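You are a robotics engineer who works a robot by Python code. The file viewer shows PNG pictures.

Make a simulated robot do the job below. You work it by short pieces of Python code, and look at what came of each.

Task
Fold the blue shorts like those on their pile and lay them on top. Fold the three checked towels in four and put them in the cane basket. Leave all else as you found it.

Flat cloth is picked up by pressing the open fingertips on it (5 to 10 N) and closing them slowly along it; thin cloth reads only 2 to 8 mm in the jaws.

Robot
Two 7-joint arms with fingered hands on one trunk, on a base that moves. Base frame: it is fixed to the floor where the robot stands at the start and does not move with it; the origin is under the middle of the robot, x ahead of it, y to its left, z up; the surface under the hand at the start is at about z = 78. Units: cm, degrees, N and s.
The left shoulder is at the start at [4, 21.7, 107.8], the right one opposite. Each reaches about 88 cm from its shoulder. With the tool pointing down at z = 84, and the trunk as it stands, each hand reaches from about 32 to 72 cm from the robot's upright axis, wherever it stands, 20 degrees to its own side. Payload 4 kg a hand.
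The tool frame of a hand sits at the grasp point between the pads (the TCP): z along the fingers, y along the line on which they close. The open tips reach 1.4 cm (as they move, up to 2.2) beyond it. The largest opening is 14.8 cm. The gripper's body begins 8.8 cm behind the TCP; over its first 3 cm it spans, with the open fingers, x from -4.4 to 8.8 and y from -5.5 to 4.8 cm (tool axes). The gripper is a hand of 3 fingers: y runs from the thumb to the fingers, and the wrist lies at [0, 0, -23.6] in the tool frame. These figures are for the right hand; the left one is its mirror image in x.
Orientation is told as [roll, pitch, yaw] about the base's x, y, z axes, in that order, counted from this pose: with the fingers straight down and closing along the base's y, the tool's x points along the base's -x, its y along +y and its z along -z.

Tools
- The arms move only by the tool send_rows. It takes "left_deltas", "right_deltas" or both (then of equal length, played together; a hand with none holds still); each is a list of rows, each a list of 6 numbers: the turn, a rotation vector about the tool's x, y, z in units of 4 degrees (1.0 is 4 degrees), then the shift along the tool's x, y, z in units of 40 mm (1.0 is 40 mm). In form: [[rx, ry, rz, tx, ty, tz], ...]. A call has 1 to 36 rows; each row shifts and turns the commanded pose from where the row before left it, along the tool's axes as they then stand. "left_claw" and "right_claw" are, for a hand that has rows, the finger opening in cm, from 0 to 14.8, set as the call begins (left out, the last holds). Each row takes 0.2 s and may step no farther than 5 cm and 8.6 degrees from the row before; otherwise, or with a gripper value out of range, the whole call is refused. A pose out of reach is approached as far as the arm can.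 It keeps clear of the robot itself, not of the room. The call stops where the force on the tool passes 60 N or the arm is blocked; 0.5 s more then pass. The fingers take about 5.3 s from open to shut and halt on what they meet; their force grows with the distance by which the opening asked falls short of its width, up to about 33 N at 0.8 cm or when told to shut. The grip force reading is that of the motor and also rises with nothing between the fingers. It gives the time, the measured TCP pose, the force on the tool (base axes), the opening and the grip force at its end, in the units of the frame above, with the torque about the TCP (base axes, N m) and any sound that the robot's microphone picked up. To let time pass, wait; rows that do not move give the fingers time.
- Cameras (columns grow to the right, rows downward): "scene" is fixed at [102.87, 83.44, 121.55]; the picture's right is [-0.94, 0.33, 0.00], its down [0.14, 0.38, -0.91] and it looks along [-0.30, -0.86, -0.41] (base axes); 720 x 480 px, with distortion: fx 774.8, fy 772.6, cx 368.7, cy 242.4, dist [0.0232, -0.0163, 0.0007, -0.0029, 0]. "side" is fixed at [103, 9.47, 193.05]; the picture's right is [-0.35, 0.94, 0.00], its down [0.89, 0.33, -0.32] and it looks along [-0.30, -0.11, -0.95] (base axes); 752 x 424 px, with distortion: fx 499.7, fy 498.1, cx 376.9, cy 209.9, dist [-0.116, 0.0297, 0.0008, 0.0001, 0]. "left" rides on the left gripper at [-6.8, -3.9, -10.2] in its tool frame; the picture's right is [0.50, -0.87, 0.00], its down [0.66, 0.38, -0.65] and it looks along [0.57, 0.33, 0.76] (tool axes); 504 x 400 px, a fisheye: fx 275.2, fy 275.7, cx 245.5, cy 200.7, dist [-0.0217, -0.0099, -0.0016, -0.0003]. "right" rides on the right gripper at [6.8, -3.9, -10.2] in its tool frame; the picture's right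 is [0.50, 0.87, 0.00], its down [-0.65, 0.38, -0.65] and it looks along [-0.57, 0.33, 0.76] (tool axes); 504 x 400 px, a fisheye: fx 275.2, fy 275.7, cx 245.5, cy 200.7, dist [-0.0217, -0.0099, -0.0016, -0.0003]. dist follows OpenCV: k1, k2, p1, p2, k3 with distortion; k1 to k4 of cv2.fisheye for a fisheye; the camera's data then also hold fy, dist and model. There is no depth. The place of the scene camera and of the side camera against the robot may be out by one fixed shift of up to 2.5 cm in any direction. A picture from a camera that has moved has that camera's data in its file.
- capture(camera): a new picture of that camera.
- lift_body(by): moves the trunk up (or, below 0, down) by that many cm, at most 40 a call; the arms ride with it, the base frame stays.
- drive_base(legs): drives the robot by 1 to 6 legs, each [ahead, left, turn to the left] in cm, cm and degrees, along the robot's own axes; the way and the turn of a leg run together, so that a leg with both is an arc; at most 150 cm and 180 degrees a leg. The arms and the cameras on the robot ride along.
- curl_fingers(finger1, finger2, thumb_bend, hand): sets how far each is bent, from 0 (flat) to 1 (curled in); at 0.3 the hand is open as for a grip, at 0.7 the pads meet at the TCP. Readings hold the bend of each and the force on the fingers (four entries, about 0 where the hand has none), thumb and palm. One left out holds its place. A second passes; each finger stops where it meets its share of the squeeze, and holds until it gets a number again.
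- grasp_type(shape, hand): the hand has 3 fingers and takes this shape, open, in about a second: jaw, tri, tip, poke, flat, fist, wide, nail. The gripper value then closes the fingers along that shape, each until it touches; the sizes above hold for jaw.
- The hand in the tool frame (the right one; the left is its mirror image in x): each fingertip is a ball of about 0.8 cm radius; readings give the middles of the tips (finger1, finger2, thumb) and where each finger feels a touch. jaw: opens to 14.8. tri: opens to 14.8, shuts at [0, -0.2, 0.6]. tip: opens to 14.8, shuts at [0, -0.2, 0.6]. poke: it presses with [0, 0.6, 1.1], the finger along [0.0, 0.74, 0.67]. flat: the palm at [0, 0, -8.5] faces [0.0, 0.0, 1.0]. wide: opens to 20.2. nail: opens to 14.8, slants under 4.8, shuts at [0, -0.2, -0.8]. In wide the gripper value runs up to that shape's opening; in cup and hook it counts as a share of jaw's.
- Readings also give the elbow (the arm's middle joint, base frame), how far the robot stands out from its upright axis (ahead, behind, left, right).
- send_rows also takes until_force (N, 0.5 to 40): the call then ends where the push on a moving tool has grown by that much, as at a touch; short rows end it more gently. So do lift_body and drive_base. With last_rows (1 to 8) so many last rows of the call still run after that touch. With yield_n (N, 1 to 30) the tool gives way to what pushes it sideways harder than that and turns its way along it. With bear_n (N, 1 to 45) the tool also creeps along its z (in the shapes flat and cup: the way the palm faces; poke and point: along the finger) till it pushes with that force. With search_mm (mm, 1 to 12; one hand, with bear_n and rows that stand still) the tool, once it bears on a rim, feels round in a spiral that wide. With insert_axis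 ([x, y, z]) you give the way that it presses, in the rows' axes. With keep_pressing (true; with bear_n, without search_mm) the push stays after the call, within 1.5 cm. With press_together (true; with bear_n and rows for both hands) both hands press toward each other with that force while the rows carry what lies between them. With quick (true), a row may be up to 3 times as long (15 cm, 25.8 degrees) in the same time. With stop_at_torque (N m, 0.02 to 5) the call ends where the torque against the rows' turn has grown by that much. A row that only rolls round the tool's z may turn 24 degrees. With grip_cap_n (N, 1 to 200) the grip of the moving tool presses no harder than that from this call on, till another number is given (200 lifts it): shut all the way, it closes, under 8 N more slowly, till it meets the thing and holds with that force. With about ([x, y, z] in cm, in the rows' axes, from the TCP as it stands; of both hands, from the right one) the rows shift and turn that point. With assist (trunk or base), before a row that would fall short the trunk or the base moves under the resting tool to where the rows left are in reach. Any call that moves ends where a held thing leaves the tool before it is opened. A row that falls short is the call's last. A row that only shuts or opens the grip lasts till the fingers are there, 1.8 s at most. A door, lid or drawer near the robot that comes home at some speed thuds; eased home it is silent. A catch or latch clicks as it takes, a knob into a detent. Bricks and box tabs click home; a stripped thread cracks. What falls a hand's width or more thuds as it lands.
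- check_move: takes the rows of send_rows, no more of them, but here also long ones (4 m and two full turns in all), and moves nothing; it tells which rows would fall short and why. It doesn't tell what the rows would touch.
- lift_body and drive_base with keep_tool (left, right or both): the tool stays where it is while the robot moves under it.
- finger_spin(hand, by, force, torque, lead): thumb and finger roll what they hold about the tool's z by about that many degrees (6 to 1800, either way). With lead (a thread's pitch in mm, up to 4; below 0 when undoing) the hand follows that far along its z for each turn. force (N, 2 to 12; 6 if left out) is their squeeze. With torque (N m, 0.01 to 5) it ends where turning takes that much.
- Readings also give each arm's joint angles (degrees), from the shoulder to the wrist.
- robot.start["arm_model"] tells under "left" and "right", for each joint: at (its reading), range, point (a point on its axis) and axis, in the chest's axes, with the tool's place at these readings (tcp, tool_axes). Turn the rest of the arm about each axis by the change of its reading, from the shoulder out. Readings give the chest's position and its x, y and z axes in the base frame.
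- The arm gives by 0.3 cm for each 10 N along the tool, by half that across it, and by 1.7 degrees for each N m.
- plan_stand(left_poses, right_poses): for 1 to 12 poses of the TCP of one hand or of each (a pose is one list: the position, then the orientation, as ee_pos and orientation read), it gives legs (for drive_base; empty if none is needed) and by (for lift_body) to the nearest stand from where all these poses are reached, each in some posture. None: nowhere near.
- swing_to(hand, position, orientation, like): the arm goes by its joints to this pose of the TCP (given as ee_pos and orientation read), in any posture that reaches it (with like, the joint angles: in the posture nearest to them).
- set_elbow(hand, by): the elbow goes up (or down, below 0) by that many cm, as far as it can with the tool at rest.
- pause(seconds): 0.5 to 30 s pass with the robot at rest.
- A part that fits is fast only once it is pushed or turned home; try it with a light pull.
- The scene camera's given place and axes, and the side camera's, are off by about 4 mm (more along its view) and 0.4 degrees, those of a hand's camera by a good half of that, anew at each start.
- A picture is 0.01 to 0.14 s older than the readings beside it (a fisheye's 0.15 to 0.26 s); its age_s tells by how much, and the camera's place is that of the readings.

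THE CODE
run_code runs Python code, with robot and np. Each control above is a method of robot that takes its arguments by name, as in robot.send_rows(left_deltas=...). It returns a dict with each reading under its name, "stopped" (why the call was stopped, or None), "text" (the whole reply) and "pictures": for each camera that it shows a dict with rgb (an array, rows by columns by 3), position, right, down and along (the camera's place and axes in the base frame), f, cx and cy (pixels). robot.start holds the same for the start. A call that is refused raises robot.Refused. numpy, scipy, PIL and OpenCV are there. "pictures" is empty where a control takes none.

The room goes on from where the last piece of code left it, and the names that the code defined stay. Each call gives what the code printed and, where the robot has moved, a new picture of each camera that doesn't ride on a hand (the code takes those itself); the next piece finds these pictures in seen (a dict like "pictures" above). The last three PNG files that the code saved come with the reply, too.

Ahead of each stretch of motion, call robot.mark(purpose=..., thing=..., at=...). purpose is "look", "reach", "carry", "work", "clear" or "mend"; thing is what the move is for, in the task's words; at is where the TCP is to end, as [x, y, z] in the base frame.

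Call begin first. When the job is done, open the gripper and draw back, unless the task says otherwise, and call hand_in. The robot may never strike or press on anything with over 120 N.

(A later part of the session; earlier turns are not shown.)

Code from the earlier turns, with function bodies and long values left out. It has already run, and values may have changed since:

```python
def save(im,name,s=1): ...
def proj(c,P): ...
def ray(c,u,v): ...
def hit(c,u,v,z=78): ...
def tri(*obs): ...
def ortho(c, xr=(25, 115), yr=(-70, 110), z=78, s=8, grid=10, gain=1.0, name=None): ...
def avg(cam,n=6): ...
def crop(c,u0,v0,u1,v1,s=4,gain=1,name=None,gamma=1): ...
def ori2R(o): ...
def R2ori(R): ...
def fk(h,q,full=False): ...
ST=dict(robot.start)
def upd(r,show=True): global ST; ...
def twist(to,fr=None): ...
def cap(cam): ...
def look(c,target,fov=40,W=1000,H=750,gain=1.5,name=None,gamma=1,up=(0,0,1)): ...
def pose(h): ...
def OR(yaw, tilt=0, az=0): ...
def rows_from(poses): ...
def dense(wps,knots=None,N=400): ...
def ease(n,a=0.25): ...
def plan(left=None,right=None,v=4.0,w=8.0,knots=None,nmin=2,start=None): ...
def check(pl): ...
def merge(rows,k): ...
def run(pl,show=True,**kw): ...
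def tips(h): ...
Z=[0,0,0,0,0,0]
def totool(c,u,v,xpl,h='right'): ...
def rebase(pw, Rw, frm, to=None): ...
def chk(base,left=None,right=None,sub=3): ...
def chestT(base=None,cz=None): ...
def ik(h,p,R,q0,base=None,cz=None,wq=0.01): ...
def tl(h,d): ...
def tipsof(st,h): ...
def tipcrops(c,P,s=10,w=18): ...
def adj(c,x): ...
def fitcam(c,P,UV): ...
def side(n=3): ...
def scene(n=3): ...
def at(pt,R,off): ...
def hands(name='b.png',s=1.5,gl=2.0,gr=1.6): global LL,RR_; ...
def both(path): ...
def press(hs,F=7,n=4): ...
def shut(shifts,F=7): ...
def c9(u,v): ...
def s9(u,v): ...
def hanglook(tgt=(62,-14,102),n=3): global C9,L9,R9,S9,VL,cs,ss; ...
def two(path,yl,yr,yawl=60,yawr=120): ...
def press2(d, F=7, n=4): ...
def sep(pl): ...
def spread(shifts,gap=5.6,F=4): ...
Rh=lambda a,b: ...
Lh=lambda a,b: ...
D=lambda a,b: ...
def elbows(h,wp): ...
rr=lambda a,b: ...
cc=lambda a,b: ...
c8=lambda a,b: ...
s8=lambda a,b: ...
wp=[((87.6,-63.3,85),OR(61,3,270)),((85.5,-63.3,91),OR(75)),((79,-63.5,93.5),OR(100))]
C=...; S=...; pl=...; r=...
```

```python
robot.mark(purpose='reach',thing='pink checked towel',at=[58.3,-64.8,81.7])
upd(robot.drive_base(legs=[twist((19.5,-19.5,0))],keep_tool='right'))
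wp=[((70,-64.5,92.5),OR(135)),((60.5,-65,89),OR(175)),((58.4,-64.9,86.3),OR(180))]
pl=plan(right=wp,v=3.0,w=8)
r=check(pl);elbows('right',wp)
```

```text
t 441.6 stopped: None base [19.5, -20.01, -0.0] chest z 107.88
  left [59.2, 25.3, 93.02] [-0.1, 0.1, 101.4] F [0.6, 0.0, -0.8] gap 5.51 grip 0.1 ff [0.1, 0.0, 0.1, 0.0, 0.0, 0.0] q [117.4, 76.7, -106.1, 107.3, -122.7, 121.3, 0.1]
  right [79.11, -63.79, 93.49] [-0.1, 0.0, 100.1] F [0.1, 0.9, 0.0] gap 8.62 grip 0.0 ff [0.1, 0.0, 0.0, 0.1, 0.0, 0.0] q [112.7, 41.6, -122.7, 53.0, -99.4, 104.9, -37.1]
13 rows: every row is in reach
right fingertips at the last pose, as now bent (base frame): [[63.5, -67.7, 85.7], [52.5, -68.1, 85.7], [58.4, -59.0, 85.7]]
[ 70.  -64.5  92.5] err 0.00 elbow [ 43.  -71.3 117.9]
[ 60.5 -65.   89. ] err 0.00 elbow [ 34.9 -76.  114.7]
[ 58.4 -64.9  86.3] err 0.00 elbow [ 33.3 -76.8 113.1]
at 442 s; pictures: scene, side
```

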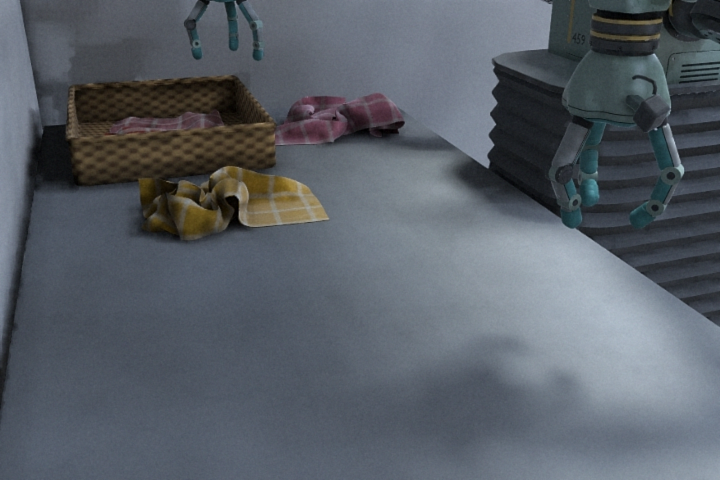

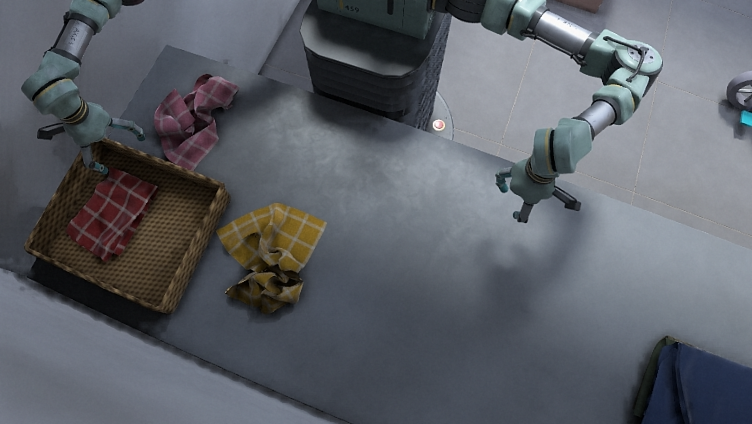

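```python
robot.mark(purpose='reach',thing='pink checked towel',at=[58.4,-64.9,86.3])
wp=[((70,-64.3,92.5),OR(135,3,90)),((60.5,-64.8,89),OR(175,5,90)),((58.4,-64.9,86.3),OR(180,5,90))]
pl=plan(right=wp,v=3.0,w=8)
r=check(pl);elbows('right',wp)
if 'every row' in r['text']:
    r=run(pl,right_claw=5.4);print(ST['right_elbow'],[ (k,v) for k,v in ST.items() if 'stand' in k])
    R1=avg('right',3);S=side(4);C=scene(4)
    crop(C,260,60,420,160,7,1.8,'c.png')
    save(np.clip(255*(R1['rgb']*1.5/255)**0.9,0,255).astype(np.uint8),'b.png',2.2)
    print(tips('right'))
```

```text
13 rows: every row is in reach
right fingertips at the last pose, as now bent (base frame): [[63.6, -67.7, 86.0], [52.6, -68.1, 86.0], [58.4, -59.1, 85.2]]
[ 70.  -64.3  92.5] err 0.00 elbow [ 43.3 -70.9 118.4]
[ 60.5 -64.8  89. ] err 0.00 elbow [ 35.8 -75.4 115.9]
[ 58.4 -64.9  86.3] err 0.00 elbow [ 34.3 -76.3 114.2]
t 444.9 stopped: None base [19.5, -20.02, -0.0] chest z 107.8
  left [59.21, 25.3, 93.03] [-0.1, 0.1, 101.4] F [0.6, 0.3, -0.8] gap 5.51 grip 0.0 ff [0.1, 0.1, 0.0, 0.0, 0.1, 0.0] q [117.4, 76.5, -106.1, 107.1, -122.7, 121.3, 0.0]
  right [58.37, -64.86, 86.31] [4.8, 0.1, 179.9] F [0.0, 0.2, 0.3] gap 5.35 grip 0.1 ff [0.1, 0.0, 0.1, 0.0, 0.1, 0.1] q [122.2, 76.1, -124.3, 113.9, -121.7, 105.3, -87.5]
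[33.7, -76.5, 112.4] [('stands out', [48.0, 28.0, 63.0, 64.0])]
[[ 61.4  -66.51  85.84]
 [ 55.39 -66.59  85.85]
 [ 58.4  -61.41  85.39]]
at 445 s; pictures: scene, side, c.png, b.png
```

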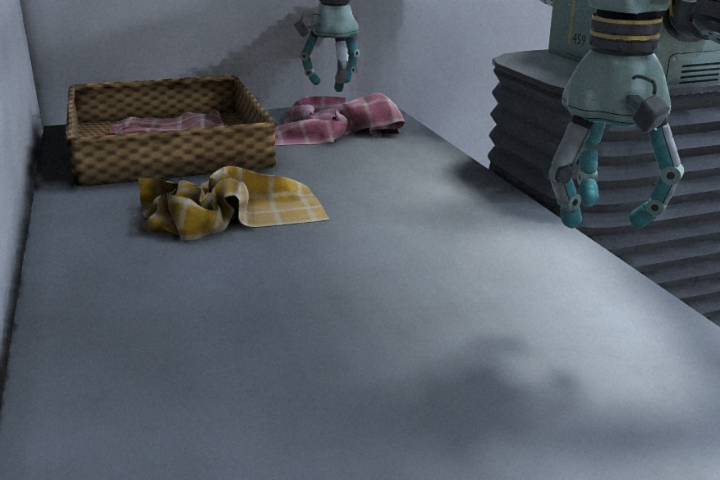

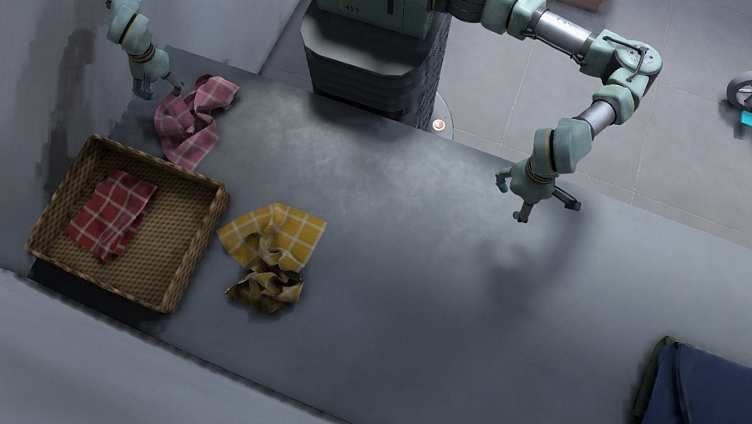

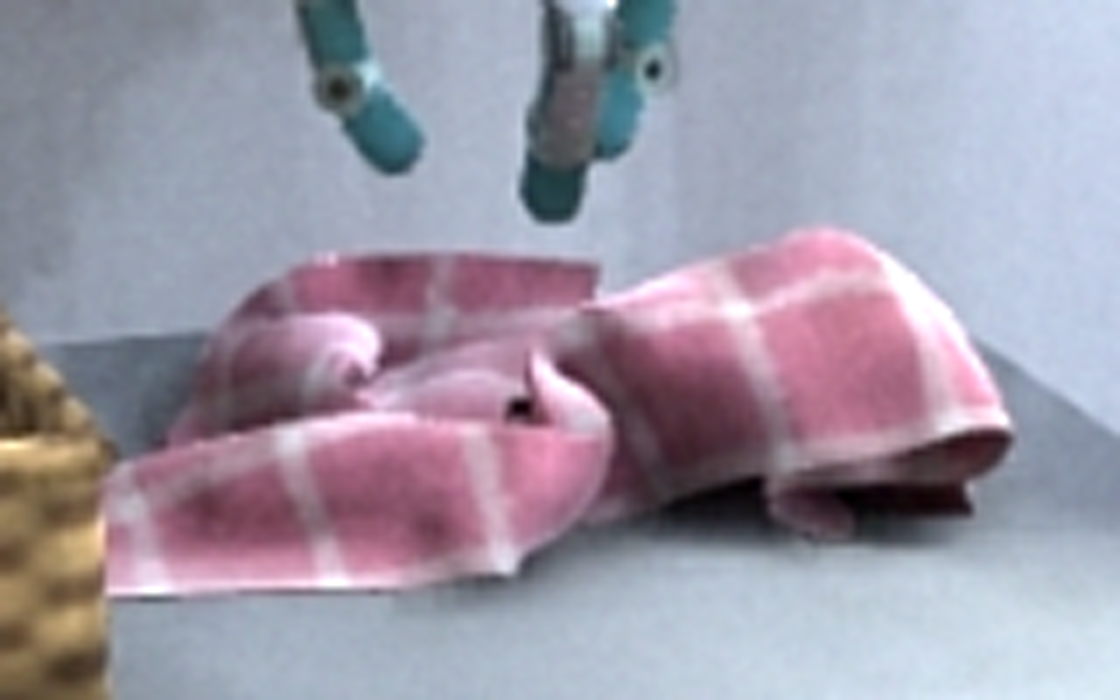

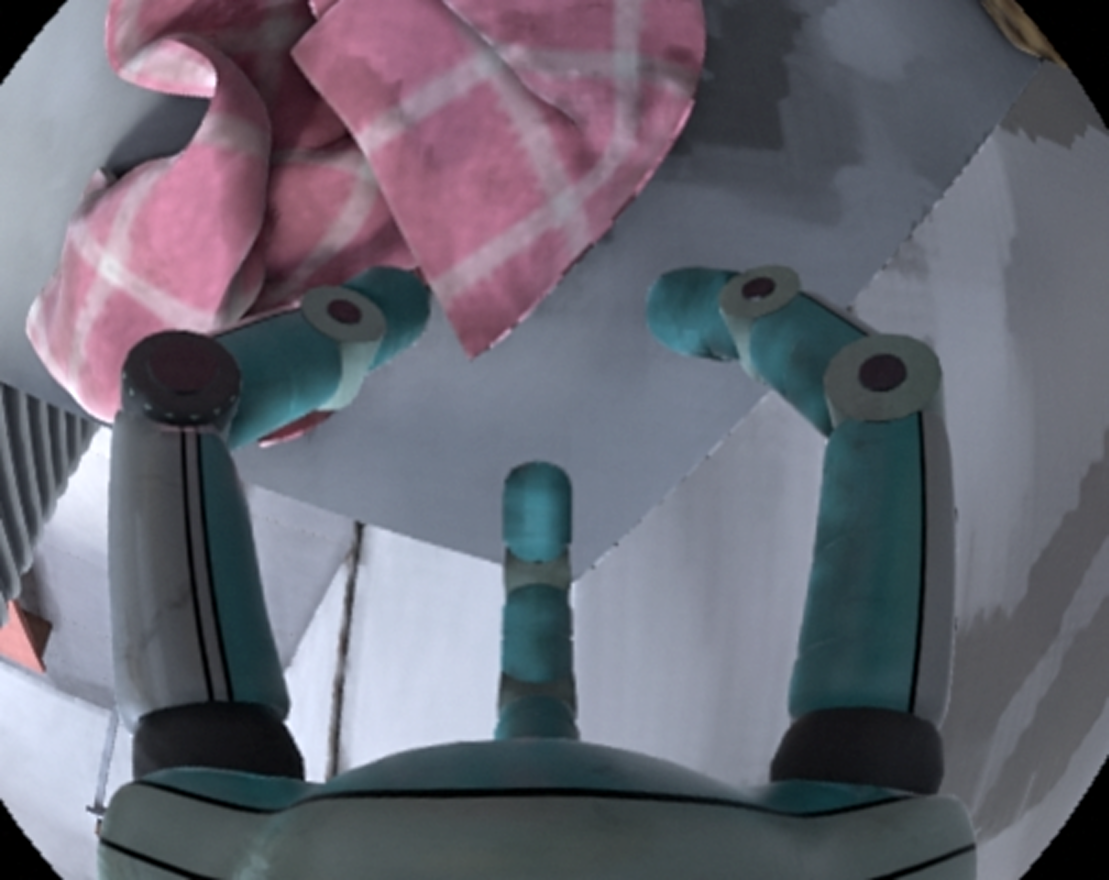

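```python
c7=lambda a,b:(C,260+(a+.5)/7-.5,60+(b+.5)/7-.5)
rr=lambda a,b:(R1,(a+.5)/2.2-.5,(b+.5)/2.2-.5)
so=lambda x,y:(S,*proj(S,np.array([x,y,78.3])))
for n,a,b in[('P1',(472,357),(54.3,-67.4)),('edge stripe',(440,295),(56.4,-64.8)),('cross',(565,210),(59.9,-66.6)),('edge2 stripe',(585,252),(58.8,-68.4)),('edge stripe2',(362,143),(59,-60.6)),('cross2',(497,68),(62.6,-62.2)),('kink',(293,50),(61,-57.4))]:
    print(n,tri(rr(*a),so(*b)))
print(tri(rr(472,357),c7(598,265)),tri(rr(565,210),c7(437,322)),tri(rr(585,252),c7(440,255)))
```

```text
P1 (array([ 56.55, -64.07,  82.96]), [0.24244668179652729, 0.24244668179653756])
edge stripe (array([ 57.73, -62.54,  81.88]), [0.14314757201806774, 0.14314757201806894])
cross (array([ 61.15, -64.38,  81.62]), [0.016531893418610357, 0.0165318934186013])
edge2 stripe (array([ 61.01, -64.66,  83.79]), [0.06025712689456, 0.06025712689454041])
edge stripe2 (array([ 60.17, -58.97,  80.92]), [0.13769561291347923, 0.13769561291348414])
cross2 (array([ 63.32, -61.16,  80.  ]), [0.11239132077449318, 0.11239132077449185])
kink (array([ 61.84, -56.15,  80.43]), [0.047749643602856114, 0.047749643602867424])
(array([ 56.39, -64.01,  82.73]), [0.2288382763893847, 0.22883827638939452]) (array([ 61.01, -64.42,  81.44]), [0.07798787366579209, 0.07798787366579633]) (array([ 60.78, -64.85,  83.26]), [0.1155380723702879, 0.11553807237029488])
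at 445 s; pictures: none, as the robot has not moved
```

```python
wp=[((59.0,-65.0,84.5),OR(166,7,90)),((59.2,-64.9,81.6),OR(160,7,90))]
pl=plan(right=wp,v=1.2,w=6)
r=check(pl);elbows('right',wp)
if 'every row' in r['text']:
    robot.mark(purpose='reach',thing='pink checked towel',at=[59.2,-64.9,81.6])
    r=run(pl);print(ST['stands out'],tips('right'))
    R1=avg('right',2)
    save(np.clip(255*(R1['rgb']*1.5/255)**0.9,0,255).astype(np.uint8),'b.png',2.2)
```

```text
10 rows: every row is in reach
right fingertips at the last pose, as now bent (base frame): [[61.4, -67.5, 81.3], [55.8, -65.5, 81.1], [60.4, -61.7, 80.6]]
[ 59.  -65.   84.5] err 0.00 elbow [ 35.3 -76.3 112.1]
[ 59.2 -64.9  81.6] err 0.00 elbow [ 35.9 -76.2 111.2]
t 447.9 stopped: None base [19.5, -20.02, -0.0] chest z 107.8
  left [59.2, 25.29, 93.02] [-0.1, 0.1, 101.4] F [0.9, -0.1, -0.3] gap 5.51 grip 0.0 ff [0.0, 0.1, 0.1, 0.0, 0.1, 0.1] q [117.4, 76.6, -106.1, 107.1, -122.7, 121.3, 0.0]
  right [59.19, -64.93, 81.57] [7.0, 2.5, 160.2] F [-1.2, 0.1, 0.0] gap 5.35 grip 0.1 ff [0.1, 0.0, 0.0, 0.0, 0.1, 0.0] q [112.3, 74.0, -122.6, 113.3, -124.9, 98.3, -61.6]
[51.0, 28.0, 63.0, 63.0] [[ 61.49 -67.53  81.29]
 [ 55.81 -65.57  81.05]
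 [ 60.41 -61.74  80.52]]
at 448 s; pictures: scene, side, b.png
```

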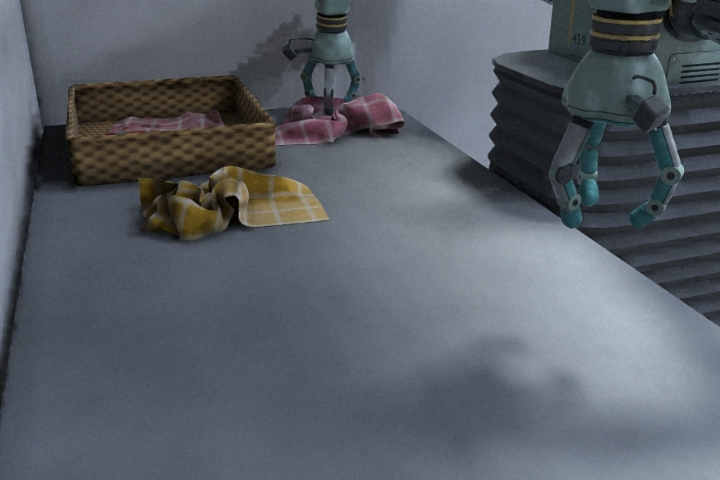

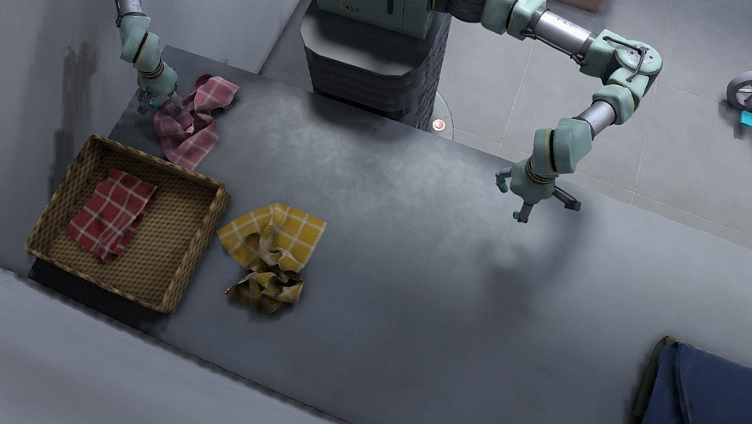

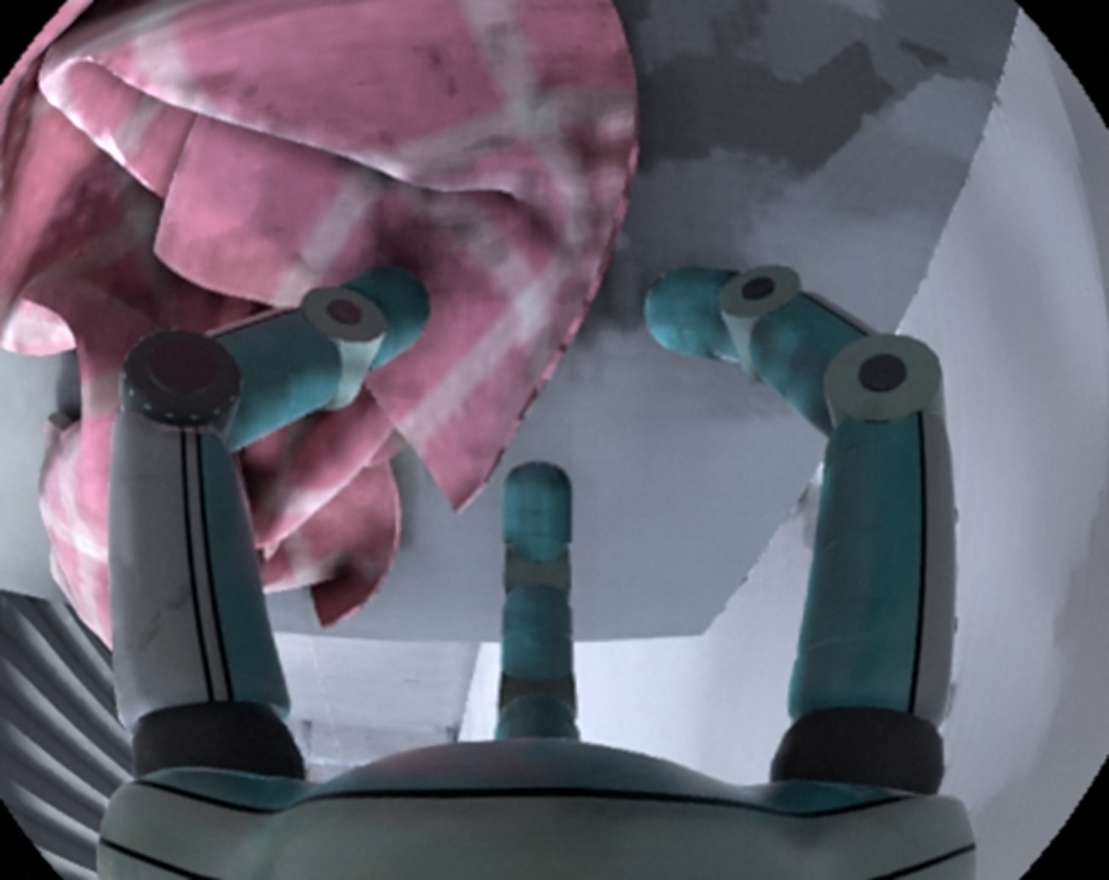

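```python
robot.mark(purpose='reach',thing='pink checked towel',at=[59.4,-64.2,81.5])
r=upd(robot.send_rows(right_deltas=[tl('right',(0.02,0.07,-0.01))]*10+[Z]*3,right_claw=0))
print(ST['right_fingertips'],ST.get('right_touch'))
R1=avg('right',2)
save(np.clip(255*(R1['rgb']*1.5/255)**0.9,0,255).astype(np.uint8),'b.png',2.2)
```

```text
t 452.9 stopped: None base [19.5, -20.02, -0.0] chest z 107.8
  left [59.2, 25.29, 93.02] [-0.1, 0.1, 101.4] F [0.4, 0.0, -0.6] gap 5.51 grip 0.1 ff [0.1, 0.1, 0.0, 0.1, 0.0, 0.0] q [117.4, 76.6, -106.1, 107.1, -122.7, 121.4, 0.0]
  right [59.35, -64.14, 81.46] [7.0, 2.5, 160.3] F [-0.4, 0.5, 0.0] gap 0.0 grip 33.1 ff [0.1, 0.0, 0.0, 0.0, 0.0, 0.1] q [111.6, 73.0, -122.2, 113.8, -124.8, 98.0, -60.0]
[[0.8, 0.54, 0.8], [-0.1, 0.55, 0.56], [0.0, -0.54, 0.8]] [[3.22, 1.67, 1.44], None, None]
at 453 s; pictures: scene, side, b.png
```

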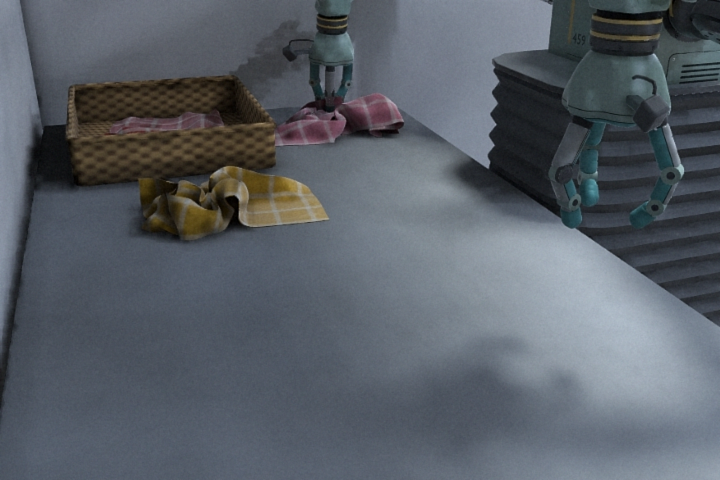

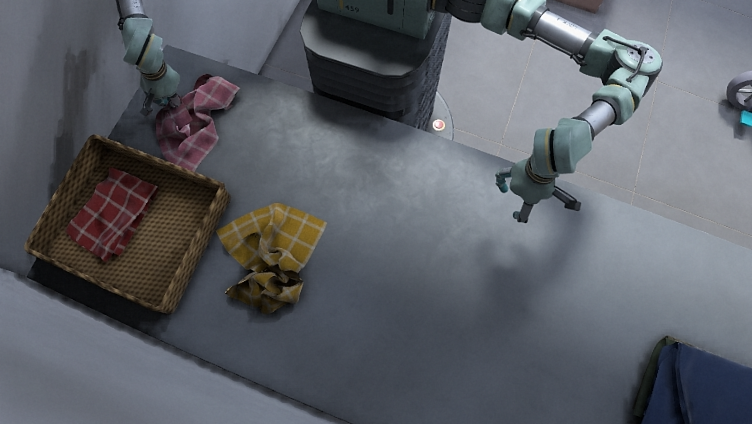

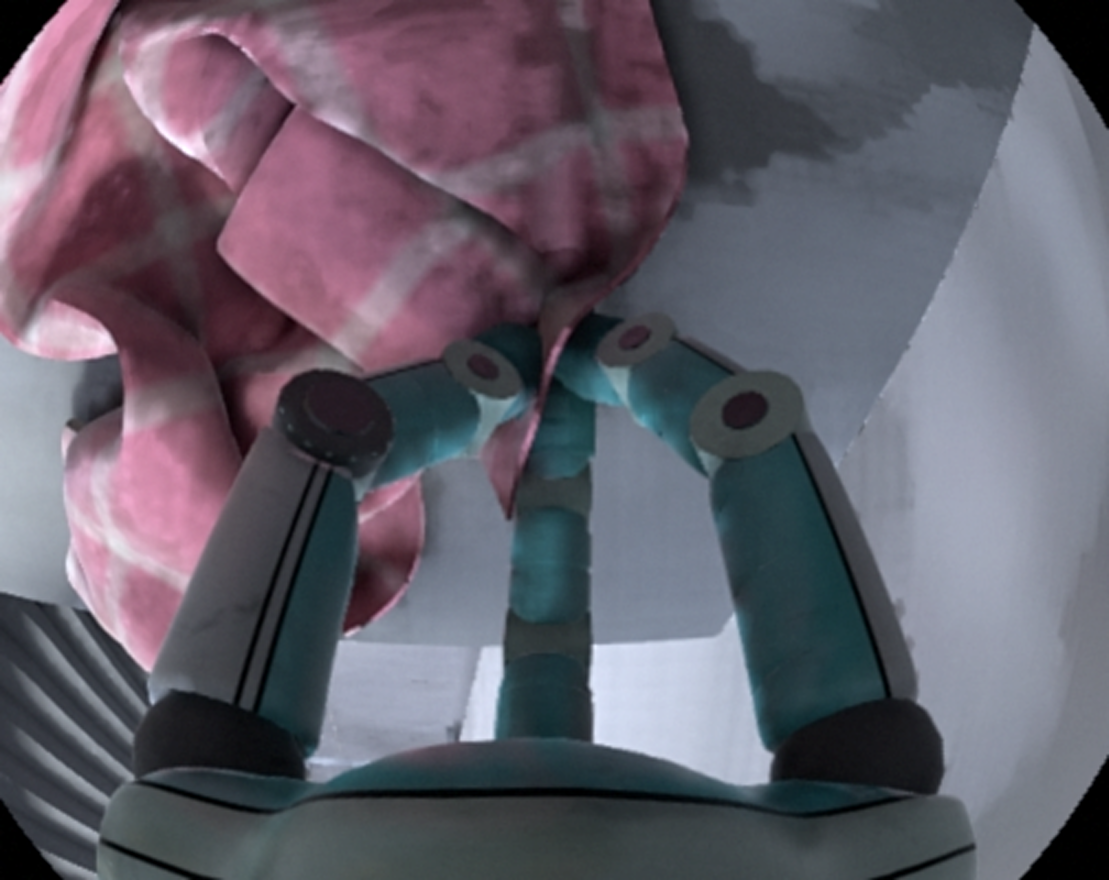

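```python
wp=[((59.5,-62,88),OR(158,7,90)),((60,-55,101),OR(145,4,90)),((60,-45,116),OR(125,0,90)),((60,-35,128),OR(105,0,0))]
pl=plan(right=wp,v=3.0,w=6)
r=check(pl);elbows('right',wp)
if 'every row' in r['text']:
    robot.mark(purpose='carry',thing='pink checked towel',at=[60,-35,128])
    r=run(pl)
    hanglook((60,-35,104))
```

```text
23 rows: every row is in reach
right fingertips at the last pose, as now bent (base frame): [[59.8, -36.1, 127.4], [59.5, -35.3, 127.7], [60.5, -35.1, 127.5]]
[ 59.5 -62.   88. ] err 0.00 elbow [ 36.9 -75.4 113.7]
[ 60 -55 101] err 0.00 elbow [ 39.8 -72.2 120.4]
[ 60 -45 116] err 0.00 elbow [ 42.6 -64.4 129.5]
[ 60 -35 128] err 0.00 elbow [ 42.2 -51.6 137.9]
t 458.7 stopped: None base [19.5, -20.02, -0.0] chest z 107.82
  left [59.2, 25.37, 92.98] [0.0, 0.1, 101.4] F [0.3, 0.1, -0.4] gap 5.51 grip 0.1 ff [0.1, 0.1, 0.0, 0.0, 0.0, 0.0] q [117.4, 76.6, -106.1, 107.2, -122.7, 121.4, 0.1]
  right [60.06, -35.23, 128.19] [0.0, -0.4, 105.0] F [-0.7, 0.6, -0.1] gap 0.0 grip 33.3 ff [0.0, 0.0, 0.1, 0.0, 0.1, 0.0] q [150.5, 20.5, -111.3, 66.0, -103.4, 153.3, -33.1]
side crop 179 0 scene crop 267 0 scale 4
at 460 s; pictures: scene, side, a.png, c.png, b.png
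```

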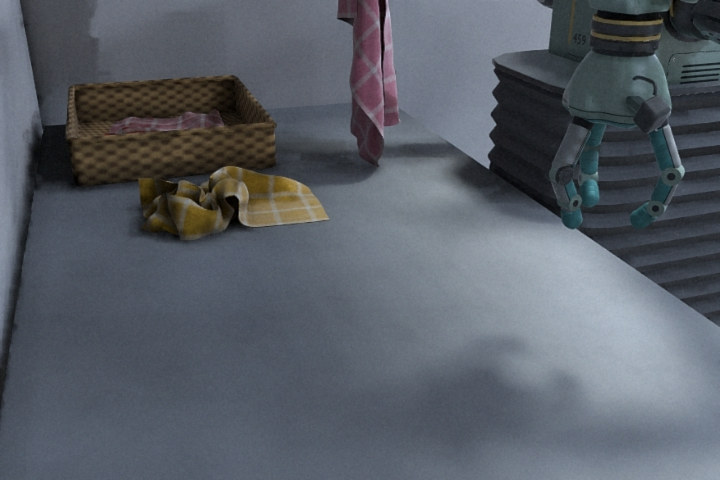

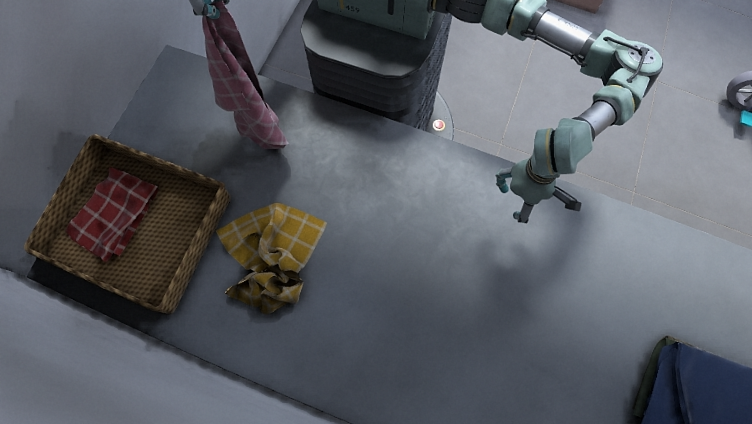

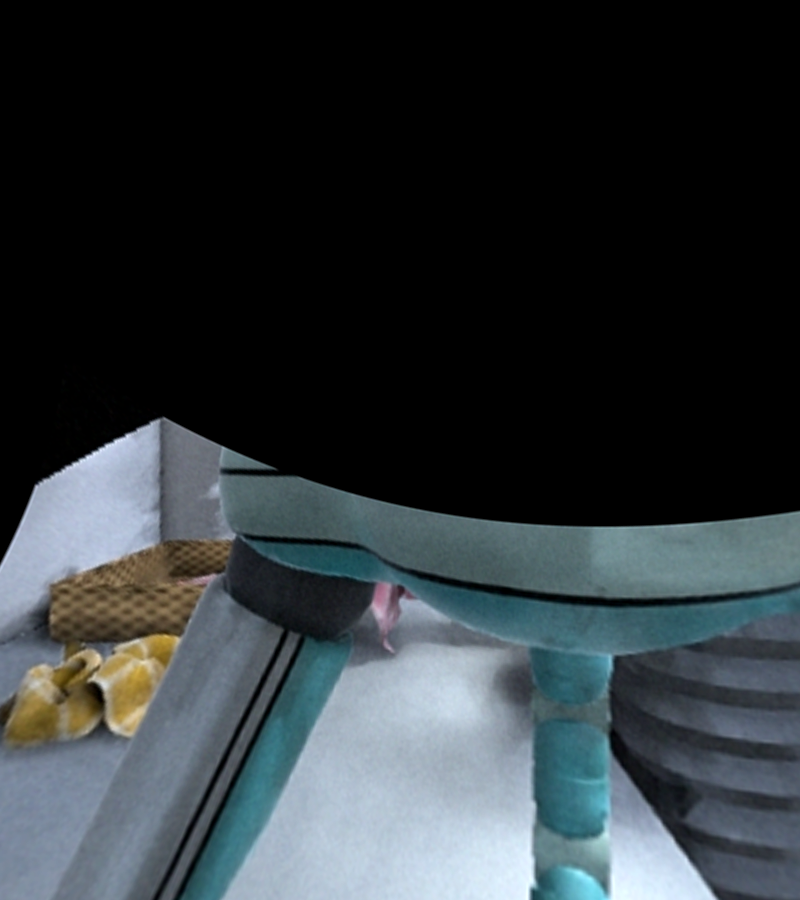

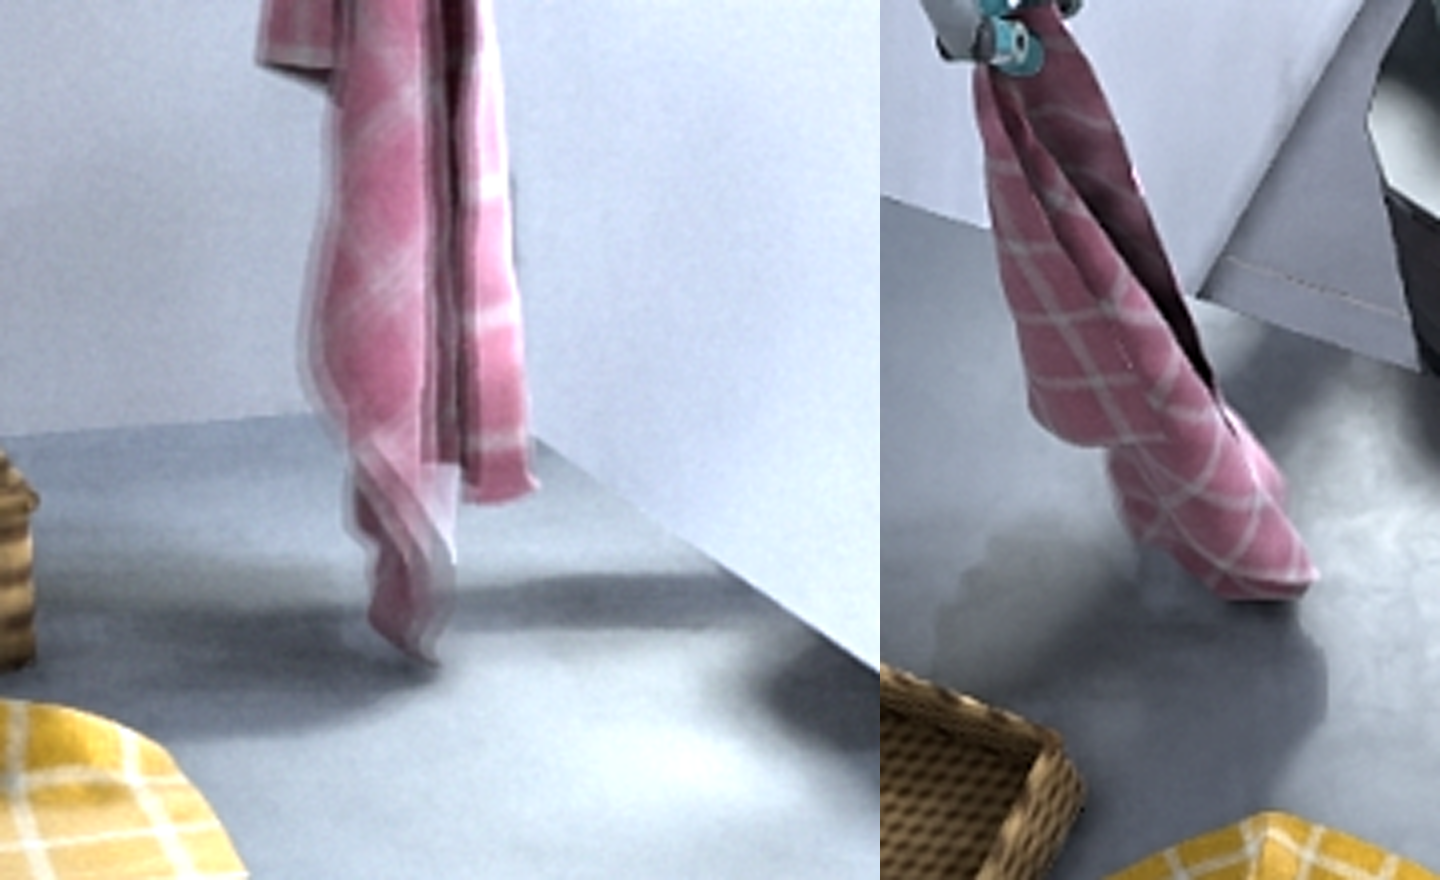

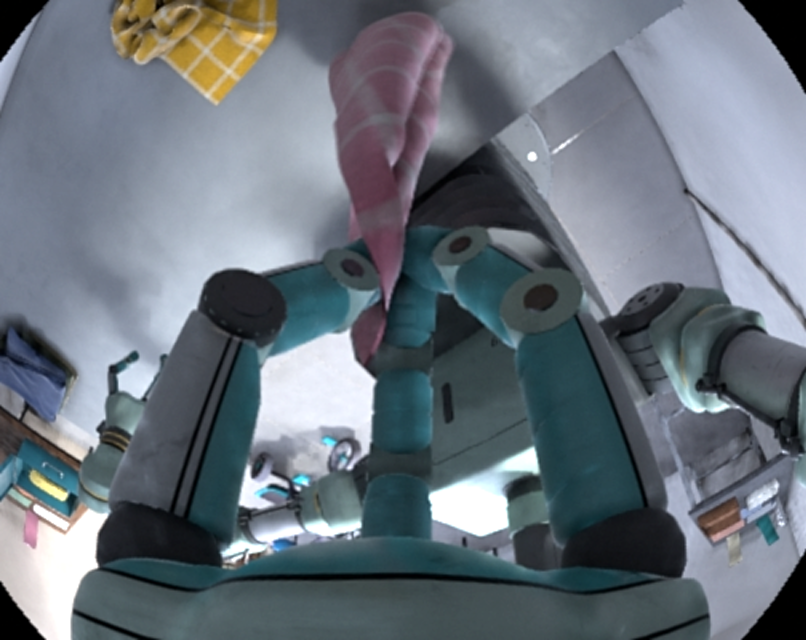

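```python
robot.mark(purpose='carry',thing='pink checked towel',at=[57,-22,128])
upd(robot.drive_base(legs=[twist((16.5,-6.7,0))]))
import time;time.sleep(2.2)
C=scene(3);S=side(3)
u,v=proj(C,np.array([57,-22,100]));print(u,v)
crop(C,330,0,500,220,5,1.8,'c.png')
crop(S,200,0,380,200,5,1.8,'a.png')
```

```text
t 462.2 stopped: None base [16.41, -6.7, -0.1] chest z 107.82
  left [56.19, 38.11, 93.03] [0.0, 0.0, 101.4] F [0.4, 0.2, -0.1] gap 5.51 grip 0.0 ff [0.0, 0.0, 0.0, 0.0, 0.1, 0.0] q [117.4, 76.5, -106.1, 107.3, -122.7, 121.4, 0.1]
  right [57.04, -22.55, 128.17] [-0.1, -0.5, 105.0] F [-0.5, 0.9, 0.1] gap 0.0 grip 32.9 ff [0.1, 0.0, 0.0, 0.0, 0.1, 0.0] q [150.5, 20.6, -111.4, 66.1, -103.5, 153.3, -33.1]
427.3523357344161 46.267258421127536
at 465 s; pictures: scene, side, c.png, a.png
```

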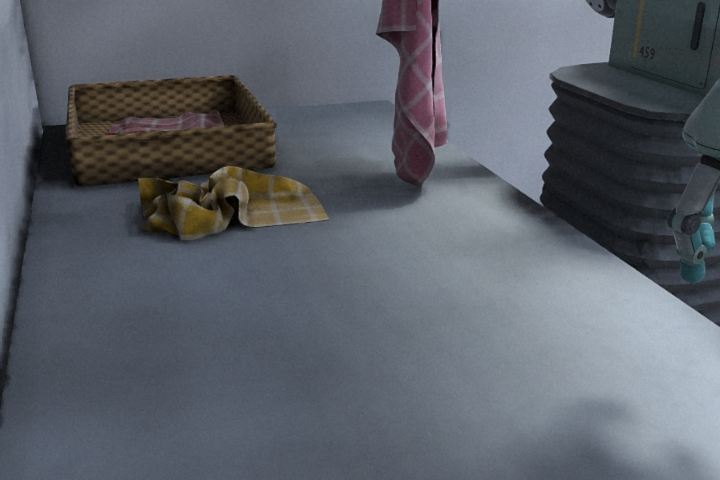

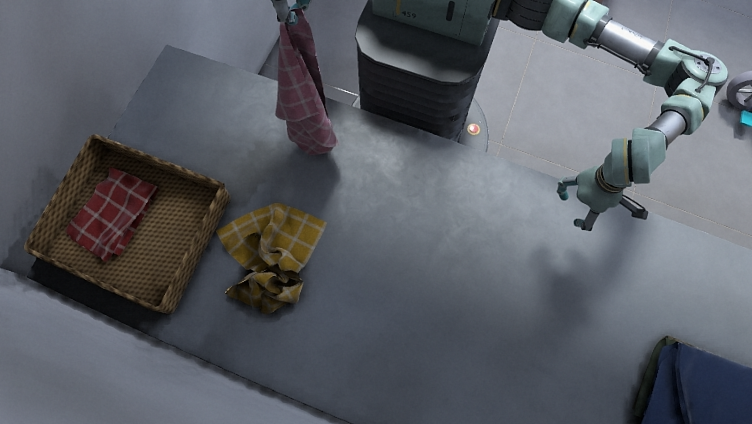

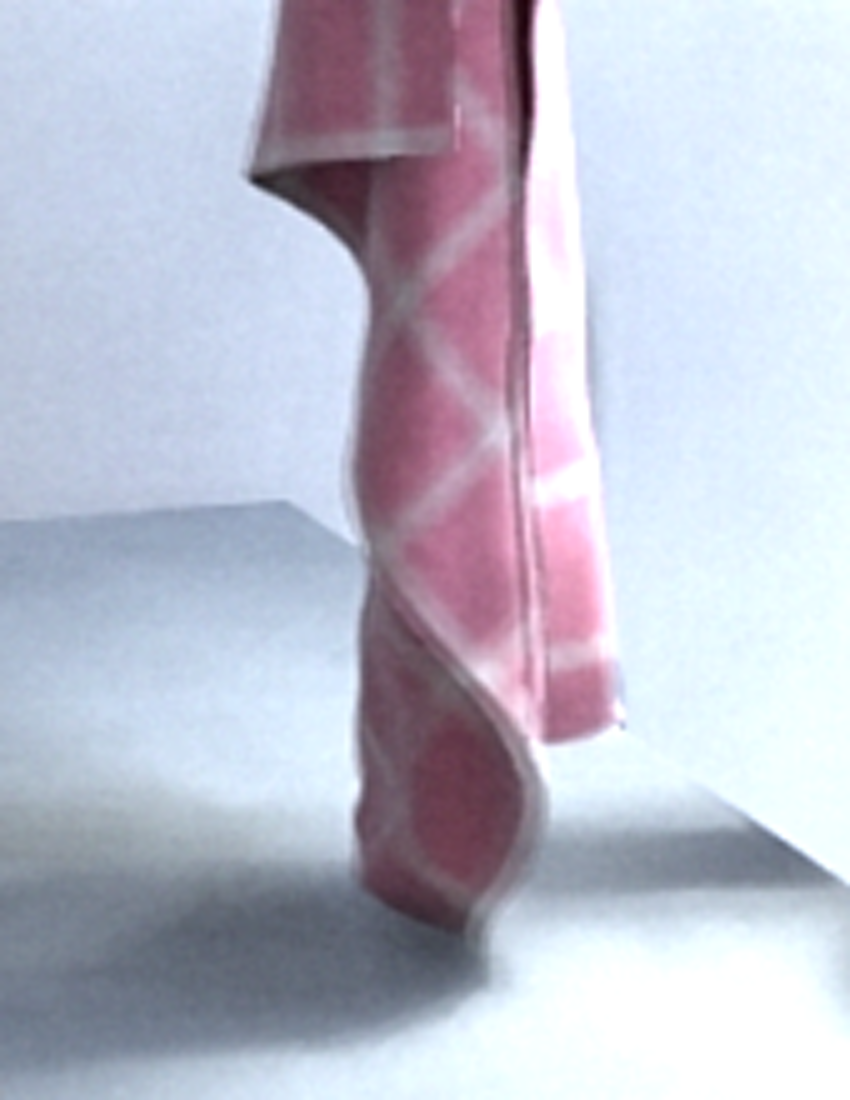

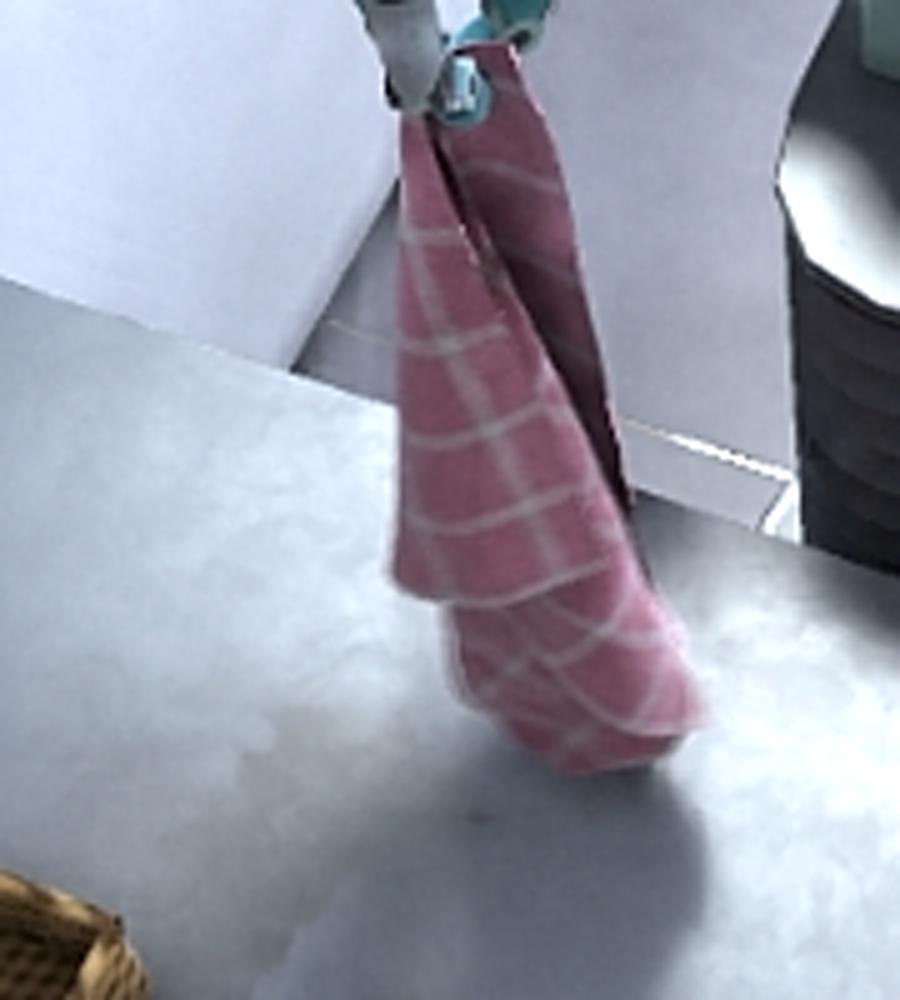

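```python
wr=[((59,-17,130),OR(65,0,0)),((61,-12,131),OR(25,0,0))]
wl=[((58,24,94),OR(96,35,90)),((60,6,90.5),OR(90,68,90))]
pl=plan(left=wl,right=wr,v=2.5,w=5)
r=check(pl);elbows('left',wl);elbows('right',wr)
print([ (j['range']) for j in robot.start['arm_model']['right']['joints']] if 'joints' in robot.start['arm_model']['right'] else robot.start['arm_model']['right'].keys())
```

```text
20 rows: right hand would fall short: row 18 (row 18: joint 3, 6 at its end (1 is at the shoulder); short by 0.6 cm and 3.0 degrees; the last pose is in reach with the trunk moved by 10.0 cm; with assist the robot looks for a place from which the rows are in reach)
left fingertips at the last pose, as now bent (base frame): [[58.2, 6.7, 87.4], [58.2, 4.4, 93.1], [63.5, 5.5, 90.2]]
right fingertips at the last pose, as now bent (base frame): [[60.1, -11.8, 130.2], [60.8, -11.4, 130.6], [61.2, -12.3, 130.3]]
[58 24 94] err 0.00 elbow [ 32.8  49.3 110.5]
[60.   6.  90.5] err 0.00 elbow [ 39.1  46.  102.7]
[ 59 -17 130] err 0.00 elbow [ 40.3 -31.4 138.6]
[ 61 -12 131] err 0.48 elbow [ 39.9 -22.5 138.4]
dict_keys(['at', 'range', 'point', 'axis', 'slides', 'tcp', 'tool_axes'])
at 467 s; pictures: scene, side
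```

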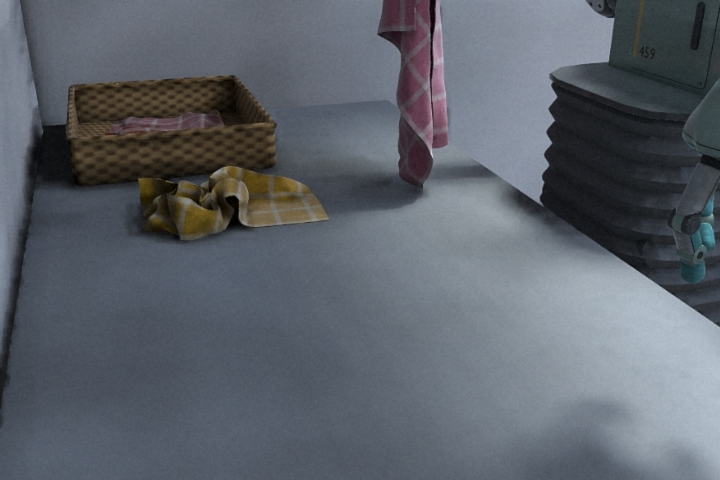

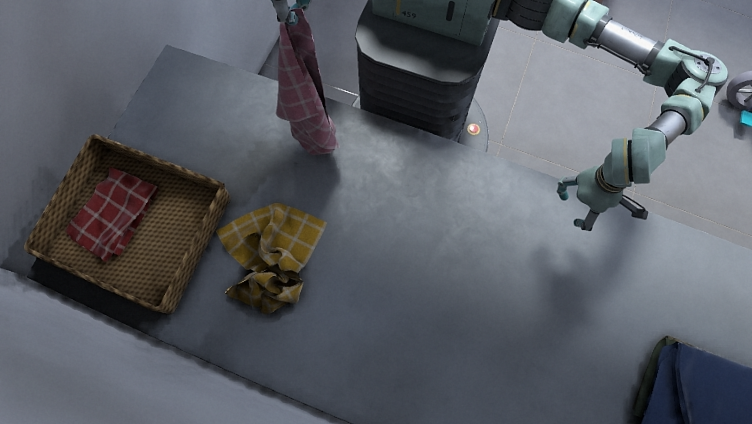

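```python
wr=[((58.5,-18,129.5),OR(65,5,200)),((60,-14,130.5),OR(25,10,200))]
wl=[((58,25,94),OR(96,35,90)),((60,6,90.5),OR(90,68,90))]
pl=plan(left=wl,right=wr,v=2.2,w=4.5)
r=check(pl)
if 'every row' in r['text']:
    robot.mark(purpose='reach',thing='pink checked towel',at=[60,6,90.5])
    run(pl,left_claw=8)
    upd(robot.pause(seconds=2),False)
    C=scene(1);S=side(1);L1=cap('left')
    crop(C,330,0,560,240,4,1.8,'c.png')
    crop(S,230,0,450,220,4,1.8,'a.png')
    VL=look(L1,(60,-14,90),70,W=900,H=900,gain=1.6,name='b.png')
```

```text
23 rows: every row is in reach
left fingertips at the last pose, as now bent (base frame): [[58.2, 6.7, 87.4], [58.2, 4.4, 93.1], [63.5, 5.5, 90.2]]
right fingertips at the last pose, as now bent (base frame): [[59.2, -13.7, 129.6], [59.8, -13.4, 130.1], [60.3, -14.3, 129.9]]
t 472.8 stopped: None base [16.41, -6.71, -0.1] chest z 107.77
  left [60.04, 6.07, 90.48] [-0.5, 68.1, 89.6] F [0.6, 2.4, 2.1] gap 7.94 grip 0.2 ff [0.1, 0.0, 0.0, 0.0, 0.1, 0.0] q [76.2, 63.5, -87.5, 110.1, -47.2, 51.0, -0.6]
  right [60.01, -13.89, 130.51] [-0.8, -9.9, 25.2] F [-0.7, 0.5, -0.2] gap 0.0 grip 32.9 ff [0.0, 0.0, 0.0, 0.0, 0.0, 0.0] q [145.9, 11.3, -98.2, 56.7, -108.2, 147.4, 57.5]
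at 475 s; pictures: scene, side, c.png, a.png, b.png
```

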